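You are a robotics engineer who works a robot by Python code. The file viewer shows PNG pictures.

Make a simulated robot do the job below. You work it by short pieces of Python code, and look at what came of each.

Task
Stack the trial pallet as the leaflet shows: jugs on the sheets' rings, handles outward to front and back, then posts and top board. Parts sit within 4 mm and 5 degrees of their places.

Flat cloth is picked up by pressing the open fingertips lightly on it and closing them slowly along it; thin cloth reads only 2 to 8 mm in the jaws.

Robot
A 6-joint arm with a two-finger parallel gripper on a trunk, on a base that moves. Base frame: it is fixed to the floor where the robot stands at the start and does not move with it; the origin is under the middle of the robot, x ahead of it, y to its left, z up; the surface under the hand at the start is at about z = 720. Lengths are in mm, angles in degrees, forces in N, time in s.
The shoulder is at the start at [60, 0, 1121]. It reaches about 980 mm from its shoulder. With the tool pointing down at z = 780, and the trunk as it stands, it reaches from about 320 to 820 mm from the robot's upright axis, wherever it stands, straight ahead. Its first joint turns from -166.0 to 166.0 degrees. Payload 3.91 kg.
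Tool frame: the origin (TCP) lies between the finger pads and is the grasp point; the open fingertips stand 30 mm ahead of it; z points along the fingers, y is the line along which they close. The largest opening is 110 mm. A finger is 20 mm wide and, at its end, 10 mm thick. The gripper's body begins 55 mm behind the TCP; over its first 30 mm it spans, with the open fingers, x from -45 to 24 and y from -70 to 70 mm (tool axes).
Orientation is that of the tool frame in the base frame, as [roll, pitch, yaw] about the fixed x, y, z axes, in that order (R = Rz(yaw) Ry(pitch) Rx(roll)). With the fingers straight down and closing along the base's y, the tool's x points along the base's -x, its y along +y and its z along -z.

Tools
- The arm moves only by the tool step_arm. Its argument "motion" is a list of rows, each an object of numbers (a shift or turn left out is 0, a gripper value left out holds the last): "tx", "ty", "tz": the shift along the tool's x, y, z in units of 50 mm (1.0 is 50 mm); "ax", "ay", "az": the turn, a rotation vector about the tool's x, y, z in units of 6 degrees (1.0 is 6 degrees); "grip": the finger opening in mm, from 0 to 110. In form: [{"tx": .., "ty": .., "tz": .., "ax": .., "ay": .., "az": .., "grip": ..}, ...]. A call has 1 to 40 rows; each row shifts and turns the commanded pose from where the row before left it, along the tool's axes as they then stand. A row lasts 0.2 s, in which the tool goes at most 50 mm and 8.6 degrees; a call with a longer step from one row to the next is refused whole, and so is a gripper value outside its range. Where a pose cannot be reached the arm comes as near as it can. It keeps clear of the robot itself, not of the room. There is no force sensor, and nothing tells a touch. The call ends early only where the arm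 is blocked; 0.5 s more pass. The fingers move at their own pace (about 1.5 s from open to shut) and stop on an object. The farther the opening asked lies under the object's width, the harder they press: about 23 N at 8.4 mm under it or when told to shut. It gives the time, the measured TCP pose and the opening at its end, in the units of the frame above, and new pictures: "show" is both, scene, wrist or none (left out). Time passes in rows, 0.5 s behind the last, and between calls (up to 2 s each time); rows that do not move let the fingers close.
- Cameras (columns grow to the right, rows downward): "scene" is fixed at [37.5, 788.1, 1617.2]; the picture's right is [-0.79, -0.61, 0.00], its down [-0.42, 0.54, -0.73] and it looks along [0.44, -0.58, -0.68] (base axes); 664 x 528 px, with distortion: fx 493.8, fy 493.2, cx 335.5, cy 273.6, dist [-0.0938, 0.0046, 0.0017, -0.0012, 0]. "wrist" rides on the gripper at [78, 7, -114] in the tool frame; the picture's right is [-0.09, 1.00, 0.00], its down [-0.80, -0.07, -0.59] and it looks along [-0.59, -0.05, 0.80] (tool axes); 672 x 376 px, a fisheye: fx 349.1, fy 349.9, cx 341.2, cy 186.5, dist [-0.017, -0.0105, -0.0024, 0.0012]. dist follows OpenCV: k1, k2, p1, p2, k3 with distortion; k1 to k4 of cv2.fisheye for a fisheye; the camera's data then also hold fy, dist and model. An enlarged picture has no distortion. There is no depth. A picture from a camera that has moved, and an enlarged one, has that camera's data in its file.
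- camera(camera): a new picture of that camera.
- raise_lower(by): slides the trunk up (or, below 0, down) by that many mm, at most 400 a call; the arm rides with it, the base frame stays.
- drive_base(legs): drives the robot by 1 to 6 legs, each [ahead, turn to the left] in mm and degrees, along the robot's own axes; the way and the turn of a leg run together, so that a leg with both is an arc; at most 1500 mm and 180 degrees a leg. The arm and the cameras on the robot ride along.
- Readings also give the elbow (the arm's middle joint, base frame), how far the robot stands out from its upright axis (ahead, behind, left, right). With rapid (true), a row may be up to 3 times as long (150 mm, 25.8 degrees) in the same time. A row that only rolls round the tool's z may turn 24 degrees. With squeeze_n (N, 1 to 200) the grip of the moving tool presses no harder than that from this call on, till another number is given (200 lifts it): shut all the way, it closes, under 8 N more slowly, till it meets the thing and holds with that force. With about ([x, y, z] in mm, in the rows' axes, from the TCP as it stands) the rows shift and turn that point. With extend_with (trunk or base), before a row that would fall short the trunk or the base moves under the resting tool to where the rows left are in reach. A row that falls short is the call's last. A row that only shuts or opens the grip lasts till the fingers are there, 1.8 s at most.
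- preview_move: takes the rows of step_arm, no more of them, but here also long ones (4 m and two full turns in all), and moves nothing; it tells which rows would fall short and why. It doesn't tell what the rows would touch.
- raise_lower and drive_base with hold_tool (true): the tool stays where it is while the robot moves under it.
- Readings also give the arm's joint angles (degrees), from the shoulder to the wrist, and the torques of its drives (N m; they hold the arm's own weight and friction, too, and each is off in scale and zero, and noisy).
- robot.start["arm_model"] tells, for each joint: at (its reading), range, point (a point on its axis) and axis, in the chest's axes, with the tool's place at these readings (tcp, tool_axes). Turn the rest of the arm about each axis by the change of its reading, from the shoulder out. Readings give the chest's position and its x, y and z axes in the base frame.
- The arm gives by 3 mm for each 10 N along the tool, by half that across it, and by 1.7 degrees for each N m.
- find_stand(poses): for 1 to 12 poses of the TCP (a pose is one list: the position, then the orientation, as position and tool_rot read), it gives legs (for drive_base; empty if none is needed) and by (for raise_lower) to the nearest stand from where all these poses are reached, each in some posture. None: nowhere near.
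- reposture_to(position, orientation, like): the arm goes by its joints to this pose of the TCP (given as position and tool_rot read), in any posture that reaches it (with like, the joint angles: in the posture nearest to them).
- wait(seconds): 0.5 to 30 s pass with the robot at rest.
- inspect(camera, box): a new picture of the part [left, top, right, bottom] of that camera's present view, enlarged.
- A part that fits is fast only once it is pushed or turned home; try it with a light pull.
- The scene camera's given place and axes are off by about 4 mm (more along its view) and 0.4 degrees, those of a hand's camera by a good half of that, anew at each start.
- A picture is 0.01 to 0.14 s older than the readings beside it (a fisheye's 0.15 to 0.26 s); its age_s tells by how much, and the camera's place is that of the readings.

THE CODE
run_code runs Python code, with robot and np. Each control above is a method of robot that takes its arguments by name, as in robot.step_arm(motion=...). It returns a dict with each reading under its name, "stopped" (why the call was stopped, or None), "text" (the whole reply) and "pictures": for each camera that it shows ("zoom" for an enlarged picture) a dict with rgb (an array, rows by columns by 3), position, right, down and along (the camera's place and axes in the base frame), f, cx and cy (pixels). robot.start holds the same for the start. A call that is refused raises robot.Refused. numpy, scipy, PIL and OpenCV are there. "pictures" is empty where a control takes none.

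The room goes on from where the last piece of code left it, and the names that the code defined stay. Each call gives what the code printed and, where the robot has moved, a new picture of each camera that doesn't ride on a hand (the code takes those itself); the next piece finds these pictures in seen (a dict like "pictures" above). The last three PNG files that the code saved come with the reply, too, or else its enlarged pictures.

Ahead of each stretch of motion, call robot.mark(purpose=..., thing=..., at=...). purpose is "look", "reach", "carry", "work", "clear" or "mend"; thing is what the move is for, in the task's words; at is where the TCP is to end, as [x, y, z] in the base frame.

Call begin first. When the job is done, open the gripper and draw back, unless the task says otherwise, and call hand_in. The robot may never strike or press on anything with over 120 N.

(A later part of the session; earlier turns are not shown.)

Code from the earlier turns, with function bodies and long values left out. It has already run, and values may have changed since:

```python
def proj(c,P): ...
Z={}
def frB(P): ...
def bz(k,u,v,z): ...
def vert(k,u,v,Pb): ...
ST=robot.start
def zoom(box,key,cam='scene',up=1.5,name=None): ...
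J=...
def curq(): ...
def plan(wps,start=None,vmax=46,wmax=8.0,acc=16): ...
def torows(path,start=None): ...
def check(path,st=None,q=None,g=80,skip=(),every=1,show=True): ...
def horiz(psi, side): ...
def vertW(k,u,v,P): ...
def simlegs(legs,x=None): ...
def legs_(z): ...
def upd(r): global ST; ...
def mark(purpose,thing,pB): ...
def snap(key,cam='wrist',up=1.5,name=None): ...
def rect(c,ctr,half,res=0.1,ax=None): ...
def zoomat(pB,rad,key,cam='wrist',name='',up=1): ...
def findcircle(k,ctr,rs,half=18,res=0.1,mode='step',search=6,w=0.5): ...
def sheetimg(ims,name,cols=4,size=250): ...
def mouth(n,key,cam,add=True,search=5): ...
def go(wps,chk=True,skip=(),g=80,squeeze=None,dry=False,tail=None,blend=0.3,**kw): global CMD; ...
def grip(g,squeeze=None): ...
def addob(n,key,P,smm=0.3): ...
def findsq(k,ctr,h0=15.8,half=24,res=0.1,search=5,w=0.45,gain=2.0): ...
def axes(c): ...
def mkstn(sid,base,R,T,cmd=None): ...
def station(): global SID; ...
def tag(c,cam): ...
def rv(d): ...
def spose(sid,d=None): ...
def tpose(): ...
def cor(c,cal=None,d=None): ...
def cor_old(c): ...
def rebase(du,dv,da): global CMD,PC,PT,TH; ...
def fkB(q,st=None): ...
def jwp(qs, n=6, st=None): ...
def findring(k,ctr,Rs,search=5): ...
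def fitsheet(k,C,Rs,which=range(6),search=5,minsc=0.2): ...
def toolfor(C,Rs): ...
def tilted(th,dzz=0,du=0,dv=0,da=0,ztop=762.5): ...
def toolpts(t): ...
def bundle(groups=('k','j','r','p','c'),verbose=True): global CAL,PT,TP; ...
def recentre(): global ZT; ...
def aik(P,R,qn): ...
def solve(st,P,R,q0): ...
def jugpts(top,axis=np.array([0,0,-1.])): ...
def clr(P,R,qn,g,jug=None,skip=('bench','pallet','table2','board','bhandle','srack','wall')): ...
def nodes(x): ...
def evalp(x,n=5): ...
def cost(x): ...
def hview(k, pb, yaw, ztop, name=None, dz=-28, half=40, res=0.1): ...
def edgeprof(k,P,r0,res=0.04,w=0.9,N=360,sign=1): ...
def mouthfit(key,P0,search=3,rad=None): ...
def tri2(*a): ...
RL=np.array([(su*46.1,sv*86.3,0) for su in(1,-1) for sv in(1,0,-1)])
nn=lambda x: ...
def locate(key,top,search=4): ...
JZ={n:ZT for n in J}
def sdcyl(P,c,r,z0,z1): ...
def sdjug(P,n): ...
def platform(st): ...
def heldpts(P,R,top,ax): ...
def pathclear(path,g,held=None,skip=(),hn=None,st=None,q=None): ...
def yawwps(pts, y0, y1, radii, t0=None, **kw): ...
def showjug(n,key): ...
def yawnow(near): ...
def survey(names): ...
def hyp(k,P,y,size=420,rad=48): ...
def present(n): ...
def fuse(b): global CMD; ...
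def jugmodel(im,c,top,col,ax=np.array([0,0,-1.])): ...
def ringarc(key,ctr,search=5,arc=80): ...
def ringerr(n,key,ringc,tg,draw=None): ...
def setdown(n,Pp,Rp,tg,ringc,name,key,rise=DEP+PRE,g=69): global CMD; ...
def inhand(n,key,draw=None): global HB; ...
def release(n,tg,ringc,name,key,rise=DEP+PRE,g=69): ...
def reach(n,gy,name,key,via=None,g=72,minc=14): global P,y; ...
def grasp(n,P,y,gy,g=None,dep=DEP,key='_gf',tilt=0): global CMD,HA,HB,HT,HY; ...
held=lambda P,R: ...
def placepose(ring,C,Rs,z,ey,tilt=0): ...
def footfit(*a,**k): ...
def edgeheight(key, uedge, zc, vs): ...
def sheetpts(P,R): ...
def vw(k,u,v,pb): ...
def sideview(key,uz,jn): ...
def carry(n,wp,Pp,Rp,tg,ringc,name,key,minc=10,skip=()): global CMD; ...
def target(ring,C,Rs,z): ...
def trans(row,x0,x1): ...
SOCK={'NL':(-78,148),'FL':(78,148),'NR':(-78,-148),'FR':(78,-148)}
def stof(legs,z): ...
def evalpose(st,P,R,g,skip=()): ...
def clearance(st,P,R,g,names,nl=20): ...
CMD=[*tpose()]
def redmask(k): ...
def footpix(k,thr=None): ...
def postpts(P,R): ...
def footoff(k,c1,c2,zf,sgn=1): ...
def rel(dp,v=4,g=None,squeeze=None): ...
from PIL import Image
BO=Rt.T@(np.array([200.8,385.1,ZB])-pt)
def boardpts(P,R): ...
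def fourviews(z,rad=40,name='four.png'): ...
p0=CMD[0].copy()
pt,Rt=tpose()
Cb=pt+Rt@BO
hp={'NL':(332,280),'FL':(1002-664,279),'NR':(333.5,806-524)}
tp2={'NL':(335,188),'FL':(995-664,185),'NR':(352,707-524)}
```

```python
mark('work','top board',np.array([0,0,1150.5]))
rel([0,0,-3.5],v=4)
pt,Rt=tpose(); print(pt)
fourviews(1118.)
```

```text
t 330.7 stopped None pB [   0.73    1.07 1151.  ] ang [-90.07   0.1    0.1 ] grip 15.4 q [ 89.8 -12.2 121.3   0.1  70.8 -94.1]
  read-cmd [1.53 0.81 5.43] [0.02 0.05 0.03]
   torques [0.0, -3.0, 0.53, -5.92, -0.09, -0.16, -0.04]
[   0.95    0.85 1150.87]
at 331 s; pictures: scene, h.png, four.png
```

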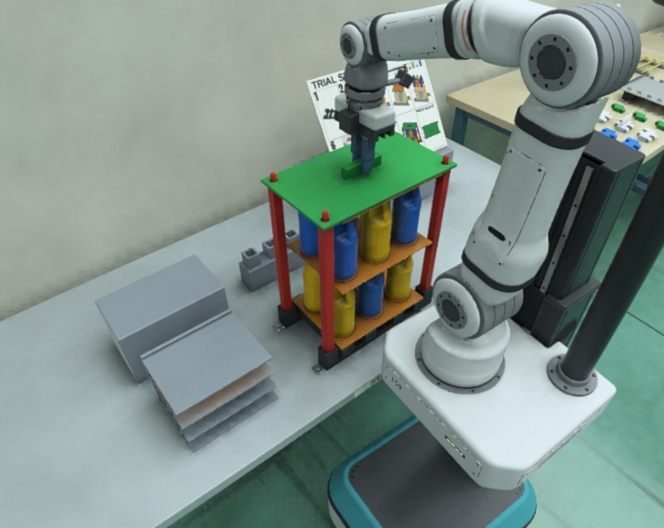

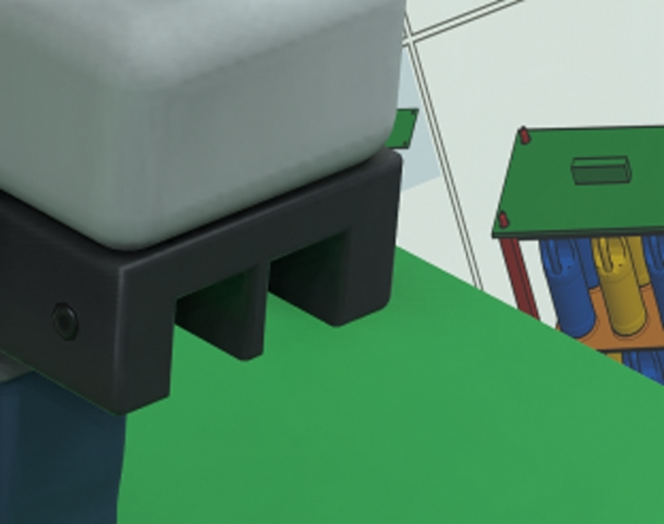

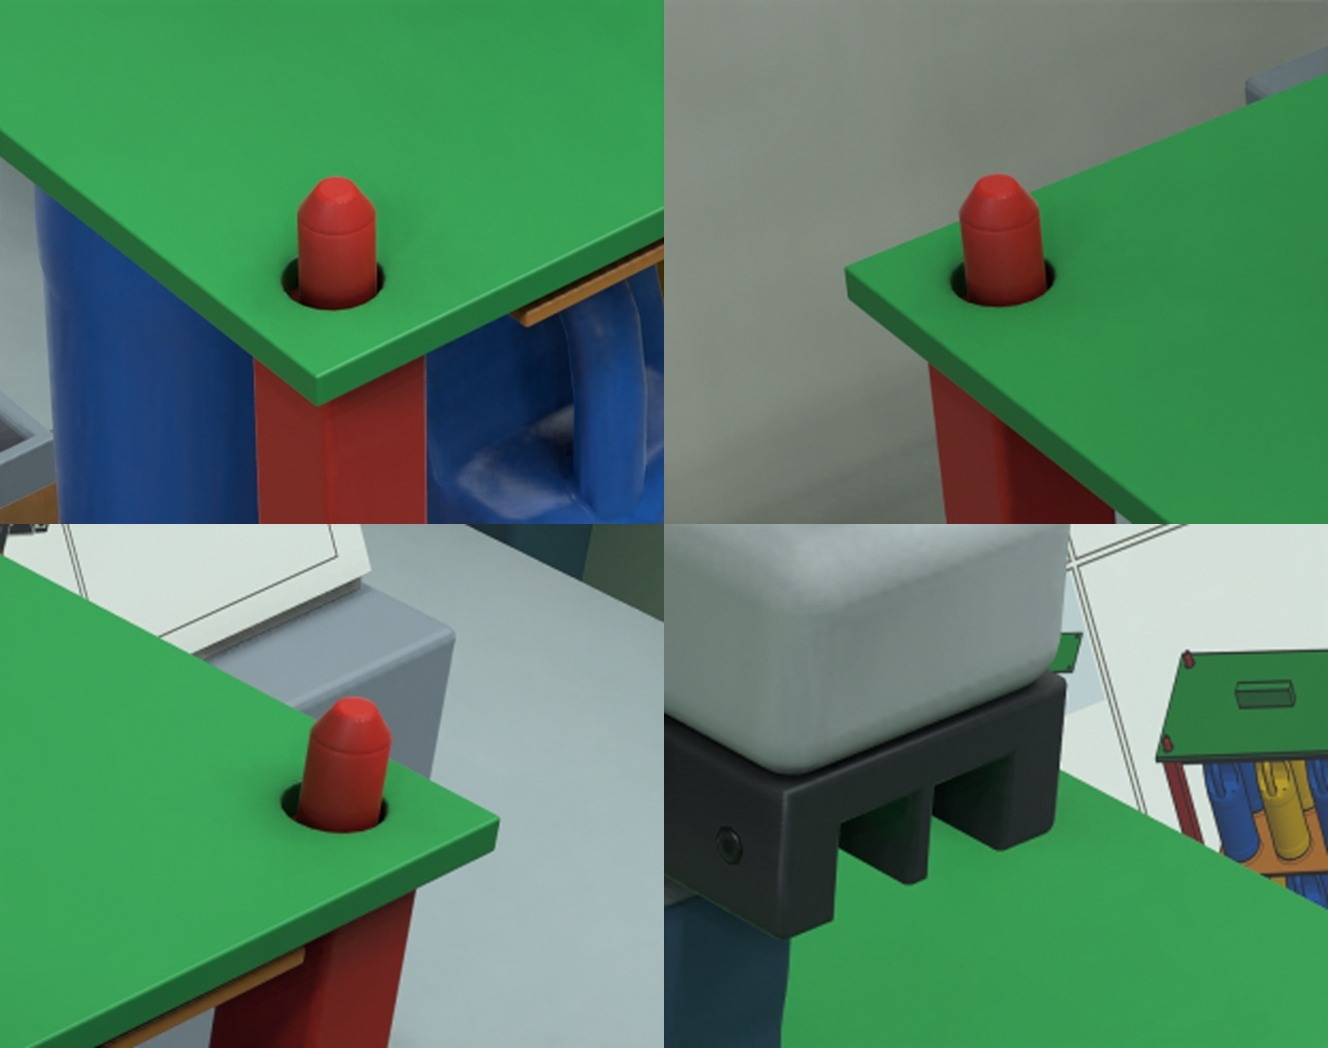

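```python
Pf=np.array([-70,20,1300.])
mark('clear','top board',Pf)
rel([0,0,4.2],v=5,g=50)
if ST['grip_width']<40: grip(50)
W=[dict(p=CMD[0]+[0,0,65],R=CMD[1].copy(),v=30,r=30),dict(p=Pf,R=CMD[1].copy())]
path=plan(W,start=tuple(CMD))
print(robot.preview_move(motion=torows(path))['text'])
r=go(W,chk=False); fuse(.3)
```

```text
t 331.4 stopped None pB [  -0.22   -2.25 1150.1 ] ang [-90.07   0.1    0.1 ] grip 49.7 q [ 90.1 -12.2 121.3   0.1  70.8 -94.4]
  read-cmd [ 0.58 -2.5   0.33] [0.02 0.05 0.03]
   torques [0.15, -6.01, 0.47, -8.47, -0.08, 0.03, -0.06]
every row is in reach
t 333.3 stopped None pB [ -71.86   19.48 1300.5 ] ang [-90.07   0.2    0.1 ] grip 49.7 q [ 86.4 -22.9 106.1   0.1  96.7 -90.7]
  read-cmd [-1.86 -0.52  0.5 ] [ 0.02 -0.05  0.03]
at 333 s; pictures: scene
```

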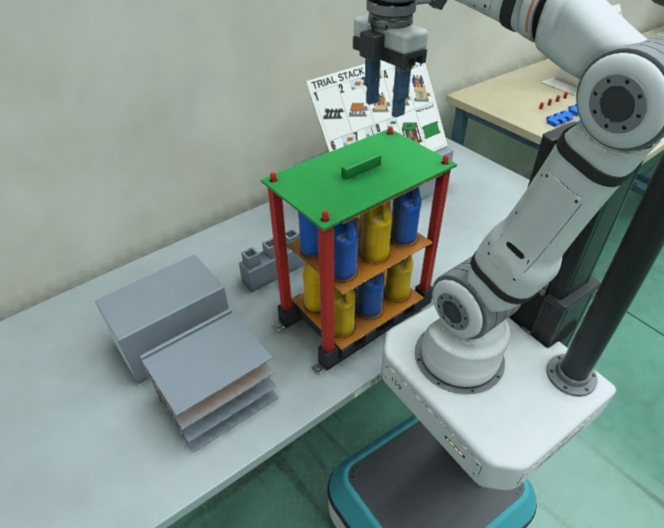

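```python
print(ST['text'])
fourviews(1118.)
zoom([250,110,470,385],'fin','scene',2,'fin.png')
snap('w2','wrist',2,'w2.png')
```

```text
time_s: 333.3
position: [434.3, 146.1, 1300.5]
tool_rot: [-179.8, 0.1, -103.7]
grip_width: 49.7
joint angles: [86.4, -22.9, 0.0, 106.1, 0.1, 96.7, -90.7]
joint torques: [0.87, -2.34, 0.75, -8.65, 0.07, -0.11, -0.02]
elbow: [84.1, 236.3, 1421.6]
joints allow a turn about the tool's z of: [260.0, -80.0]
trunk travel left (down, up): [-466.0, 144.0]
robot x, y, heading: [184.5, 148.1, 72.2]
stands out: [260.0, 260.0, 263.0, 299.0]
chest position: [182.3, 146.7, 1040.6]
chest axes: [[0.3094, 0.9509, 0.0], [-0.9509, 0.3094, 0.0001], [0.0, -0.0001, 1.0]]
at 333 s; pictures: four.png, fin.png, w2.png
```

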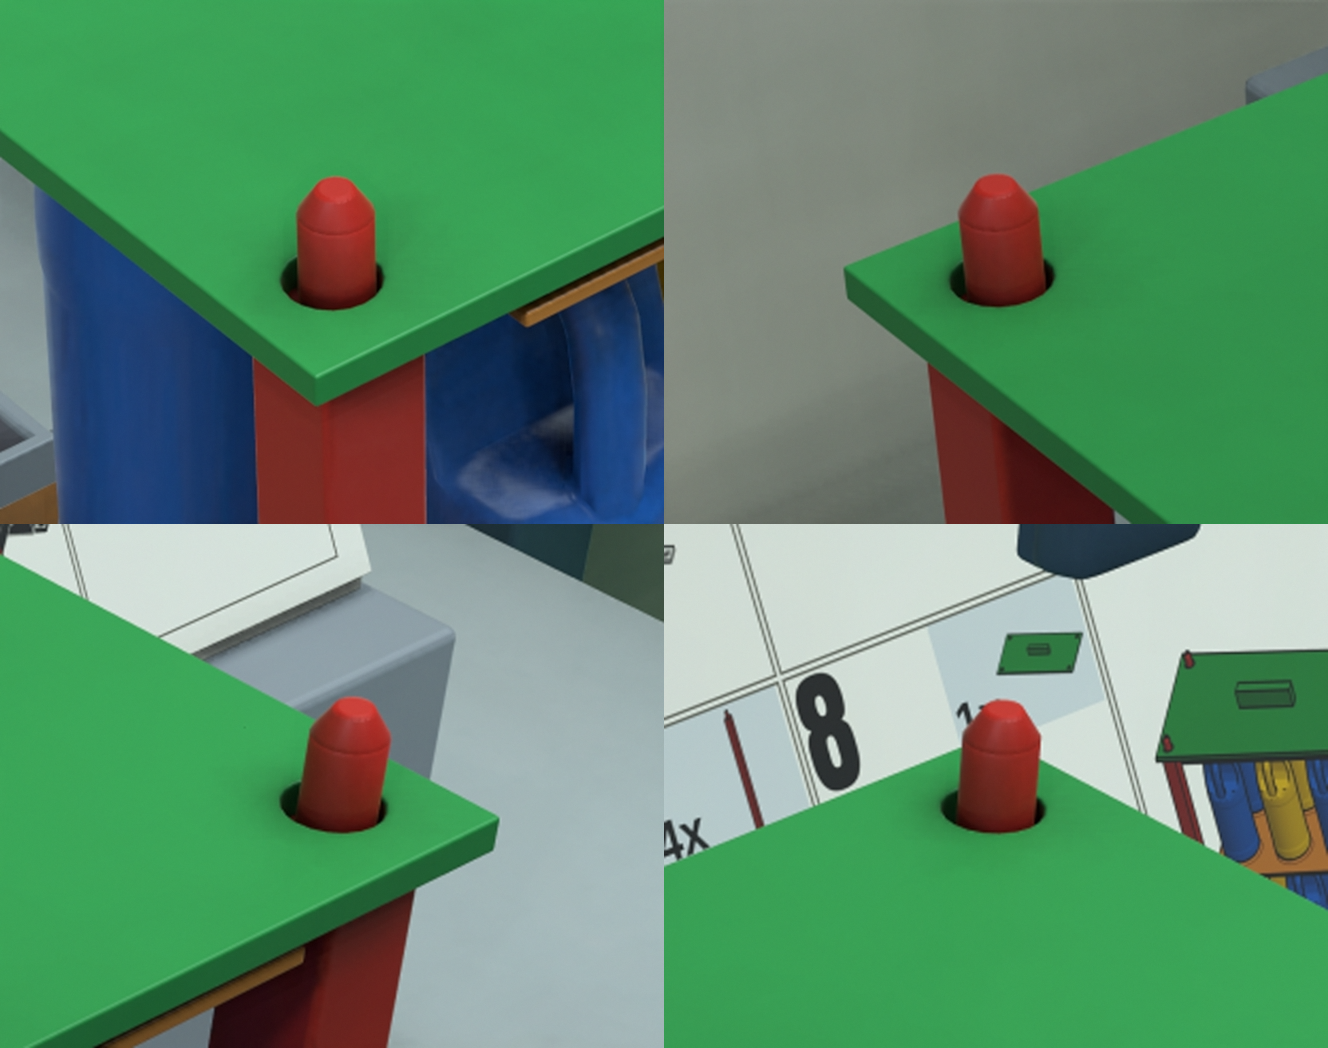

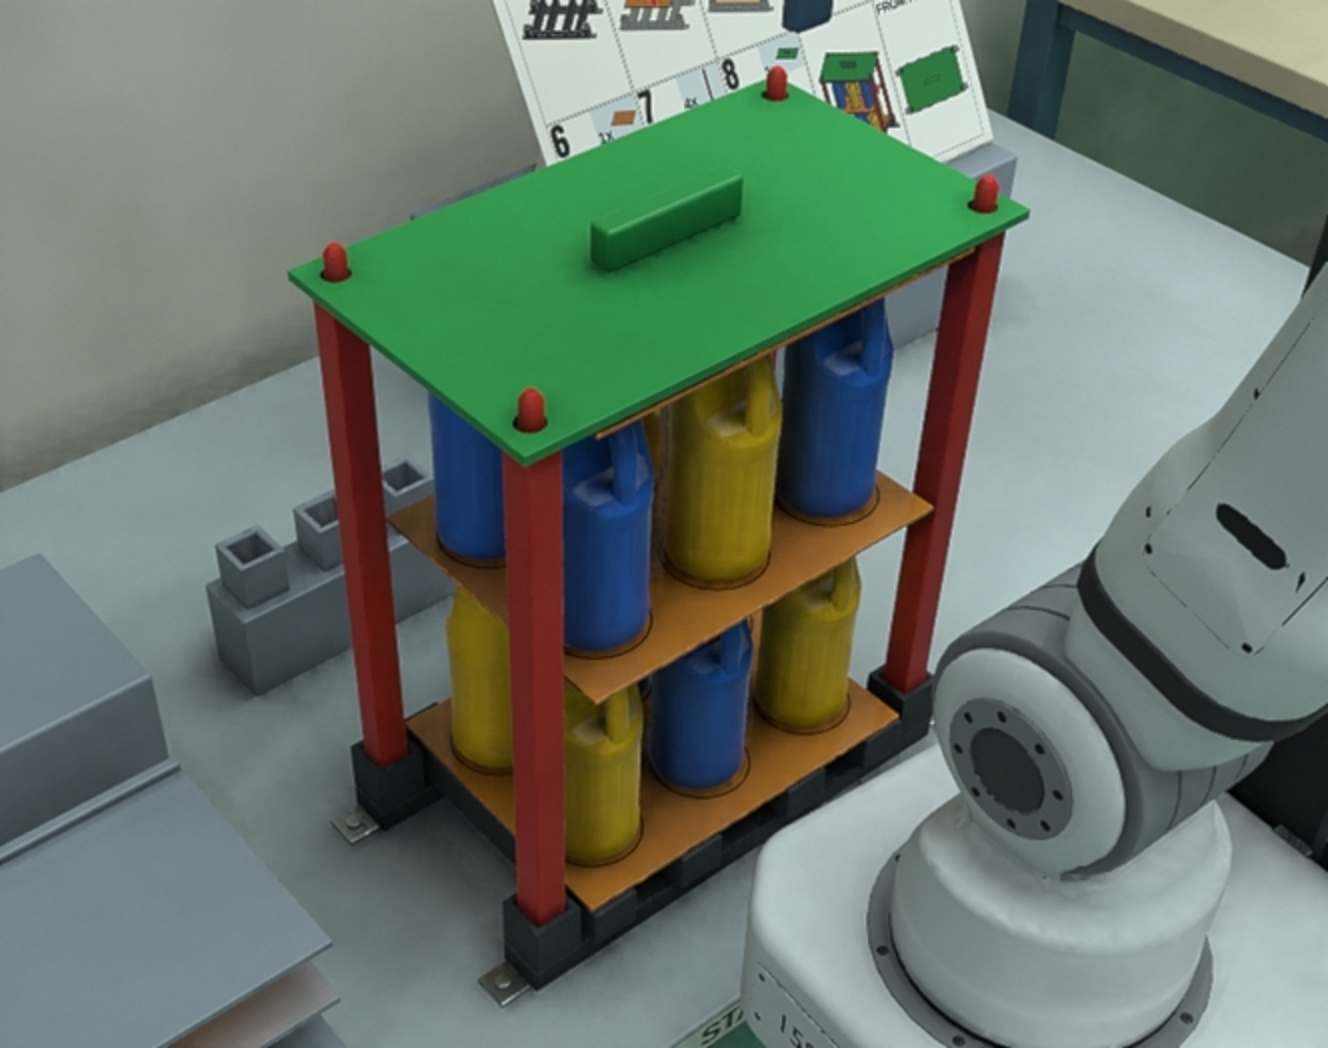

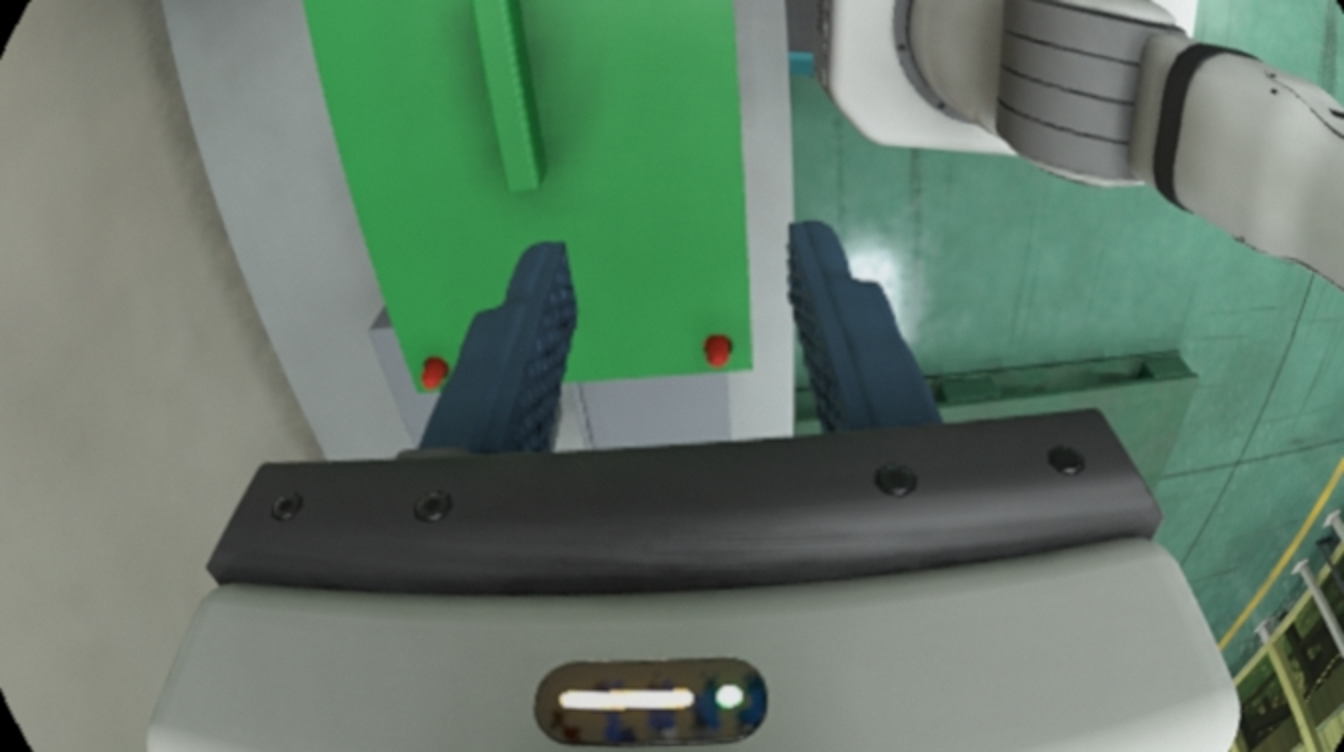

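```python
hp={'NL':(332,280),'FL':(1002-664,279),'NR':(333.5,806-524),'FR':(993.5-664,808-524)}
print([np.round(bz('h'+k,*hp[k],1116.2)[:2]-np.array(SOCK[k]),2) for k in hp])
zoom([295,215,435,300],'l2','scene',2,'l2.png')
zoom([295,265,435,350],'l1','scene',2,'l1.png')
def ov(k,z,name):
    from PIL import ImageDraw
    im=Image.fromarray(Z[k]['rgb']).copy(); d=ImageDraw.Draw(im); c=cor(Z[k])
    for u in (-45,45):
        for v in (-80,0,80):
            t=np.linspace(0,2*np.pi,60)
            P=np.array([frB(np.array([u+30.5*np.cos(a),v+30.5*np.sin(a),z])) for a in t])
            for p in proj(c,P): d.ellipse([p[0]-1,p[1]-1,p[0]+1,p[1]+1],fill=(255,255,255))
    im.save(name)
ov('l2',937.5,'l2.png'); ov('l1',766.8,'l1.png')
```

```text
[array([0.07, 0.66]), array([0.1 , 0.86]), array([-0.1 ,  0.66]), array([-0.  ,  0.64])]
at 333 s; pictures: l2.png, l1.png
```

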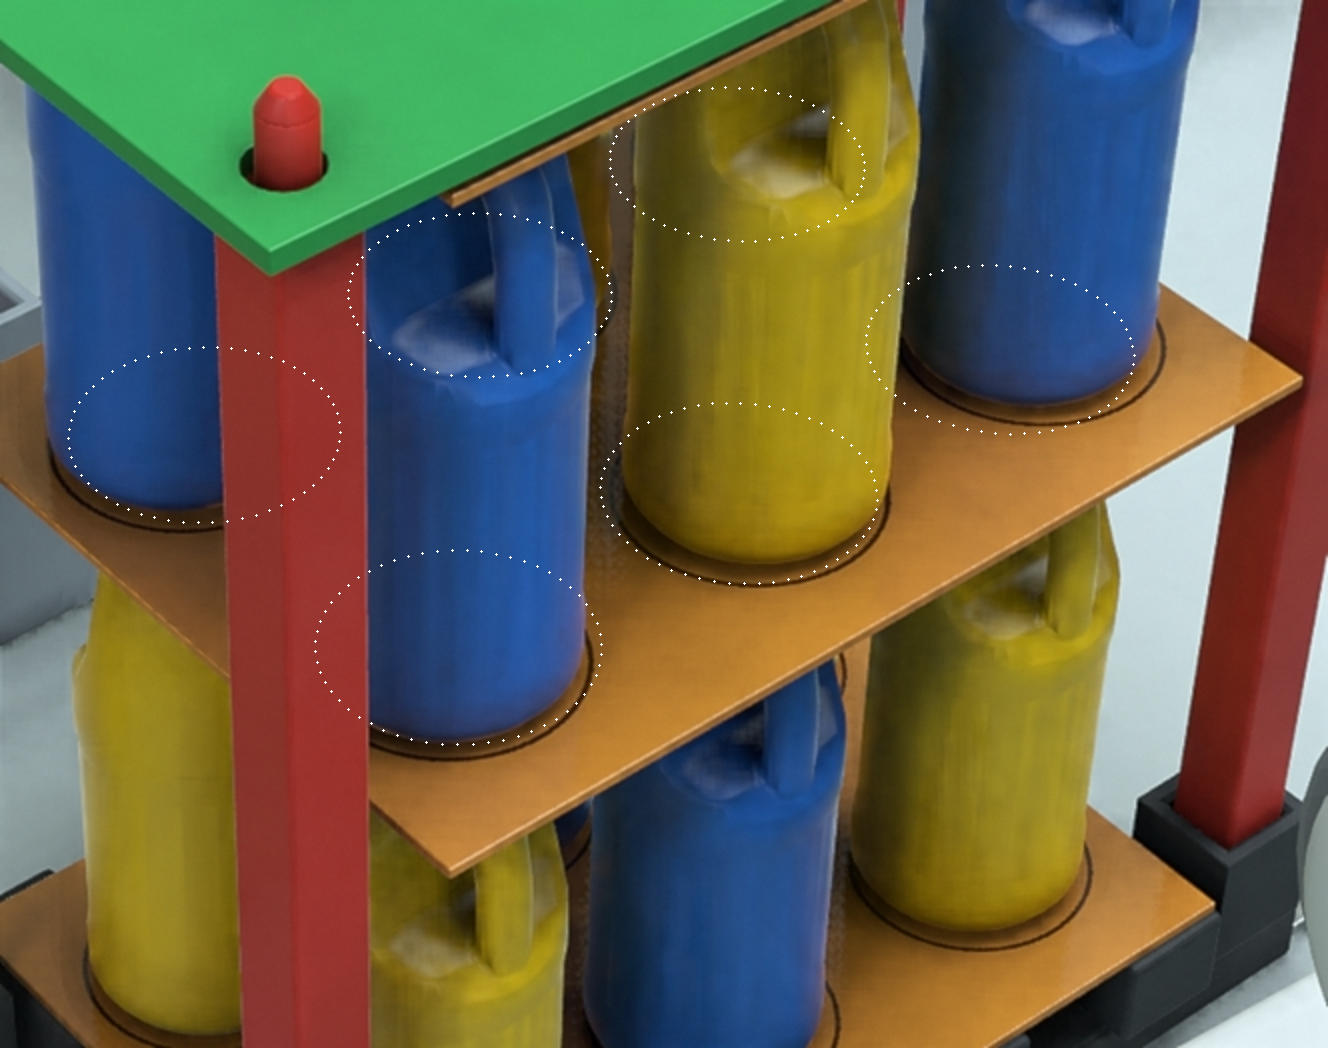

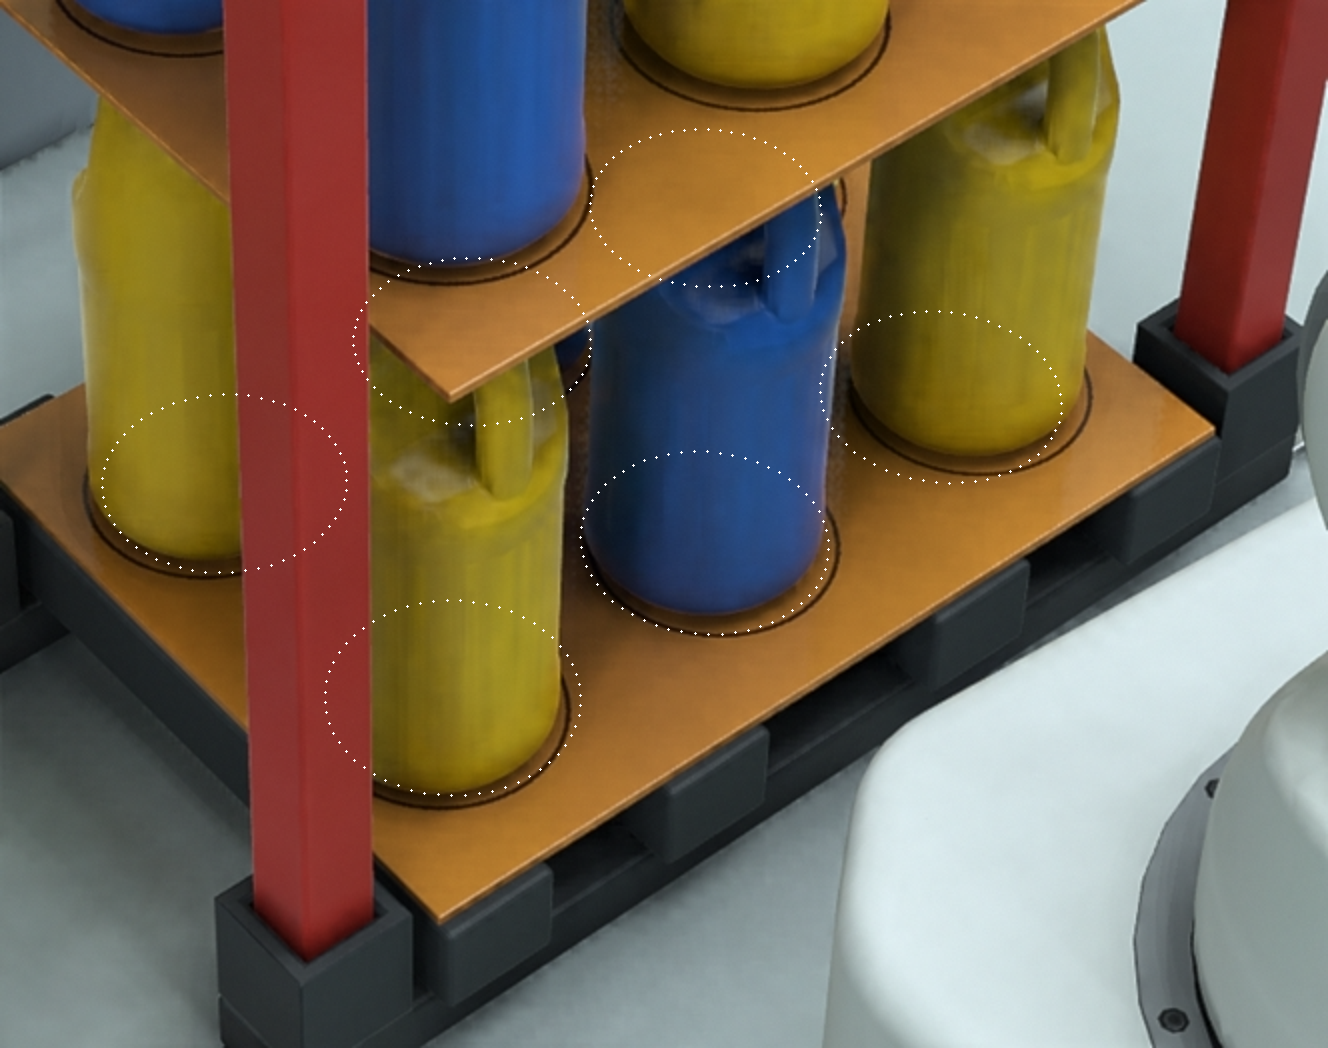

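```python
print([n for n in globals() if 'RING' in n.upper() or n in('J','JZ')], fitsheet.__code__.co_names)
print({k:np.round(v,1) for k,v in J.items()}, JZ)
```

```text
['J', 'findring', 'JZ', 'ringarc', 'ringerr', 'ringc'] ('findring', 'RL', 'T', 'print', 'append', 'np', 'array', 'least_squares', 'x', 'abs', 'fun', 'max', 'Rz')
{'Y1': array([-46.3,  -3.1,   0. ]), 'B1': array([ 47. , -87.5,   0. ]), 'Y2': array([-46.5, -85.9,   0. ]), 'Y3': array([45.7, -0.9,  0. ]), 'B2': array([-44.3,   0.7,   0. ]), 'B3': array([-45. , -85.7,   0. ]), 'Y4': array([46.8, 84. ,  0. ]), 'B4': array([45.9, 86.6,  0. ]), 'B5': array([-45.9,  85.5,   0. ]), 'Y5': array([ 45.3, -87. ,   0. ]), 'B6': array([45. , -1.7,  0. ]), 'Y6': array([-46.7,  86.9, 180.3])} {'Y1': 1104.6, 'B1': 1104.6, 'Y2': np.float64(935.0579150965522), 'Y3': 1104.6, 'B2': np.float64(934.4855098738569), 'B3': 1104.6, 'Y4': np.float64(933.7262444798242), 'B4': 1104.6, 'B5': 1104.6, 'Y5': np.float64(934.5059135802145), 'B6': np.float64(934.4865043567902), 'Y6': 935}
at 333 s; pictures: none, as the robot has not moved
```

```python
print(np.round(RL,1))
def ov(k,z,name):
    from PIL import ImageDraw
    im=Image.fromarray(Z[k]['rgb']).copy(); d=ImageDraw.Draw(im); c=cor(Z[k])
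    for r_ in RL:
        t=np.linspace(0,2*np.pi,60)
        P=np.array([frB(np.array([r_[0]+30.5*np.cos(a),r_[1]+30.5*np.sin(a),z])) for a in t])
        for p in proj(c,P): d.ellipse([p[0]-1,p[1]-1,p[0]+1,p[1]+1],fill=(255,255,255))
    im.save(name)
ov('l2',937.5,'l2.png'); ov('l1',766.8,'l1.png')
snap('s2','scene',2,'s2.png')
a=Z['s0']['rgb'].astype(float); b=Z['s2']['rgb'].astype(float)
import cv2
def chroma(x): return (x/(x.sum(2,keepdims=True)+10))
d=np.abs(chroma(a)-chroma(b)).sum(2)
Image.fromarray(np.clip(d[300:760,530:900]*700,0,255).astype(np.uint8)).resize((1110,1380)).save('diff.png')
```

```text
[[ 46.1  86.3   0. ]
 [ 46.1   0.    0. ]
 [ 46.1 -86.3   0. ]
 [-46.1  86.3   0. ]
 [-46.1   0.    0. ]
 [-46.1 -86.3   0. ]]
at 333 s; pictures: l1.png, s2.png, diff.png
```

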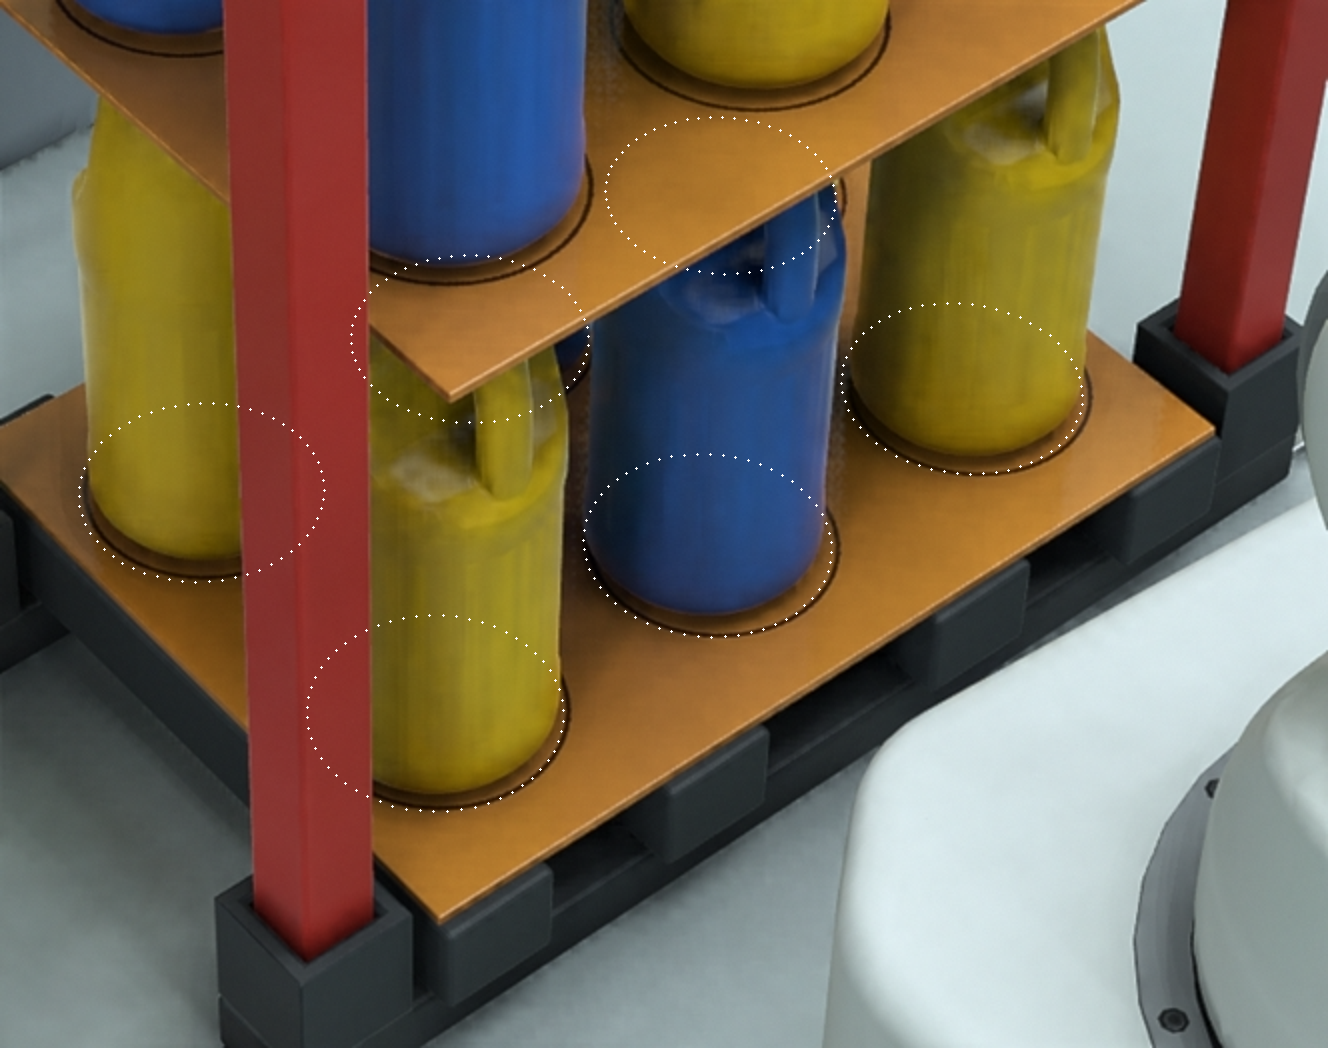

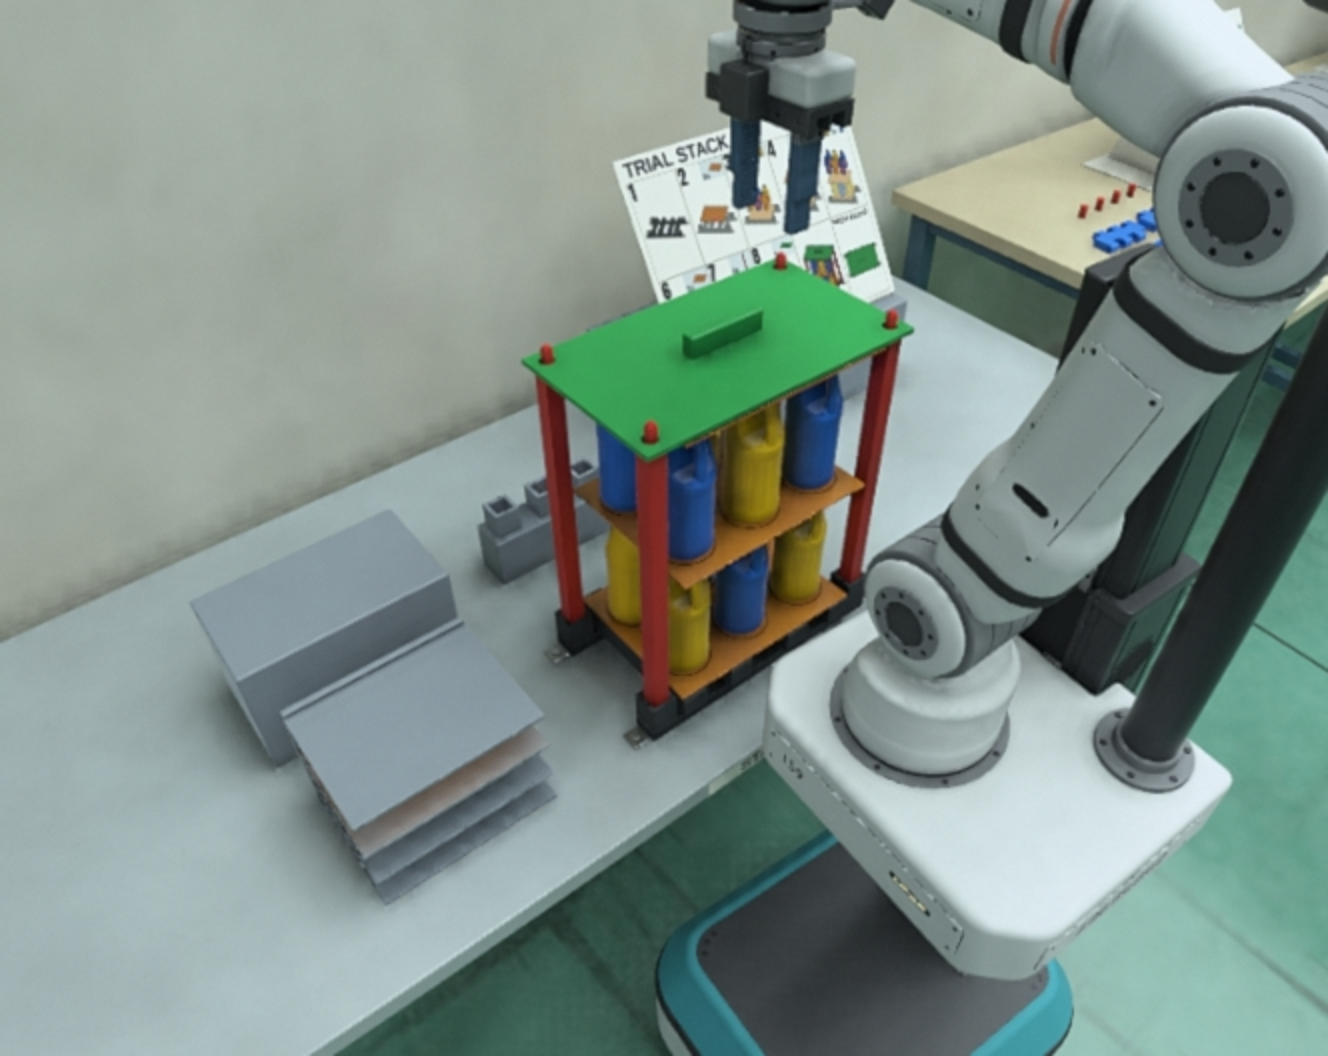

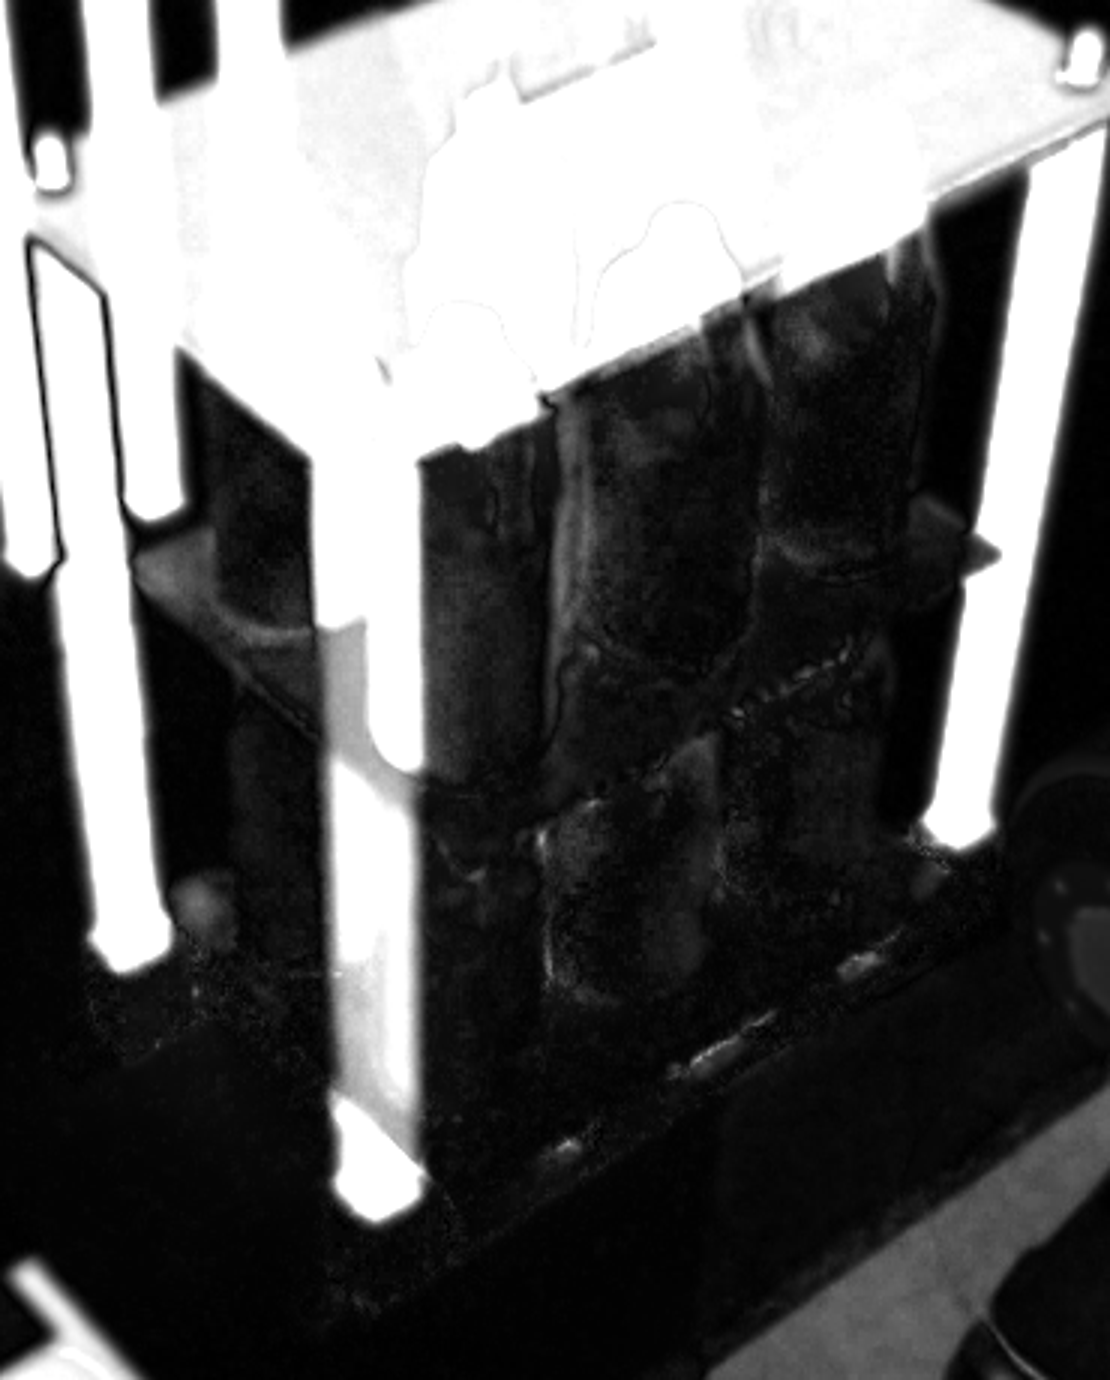

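Request:
hand_in()

```text
Handed in.
```

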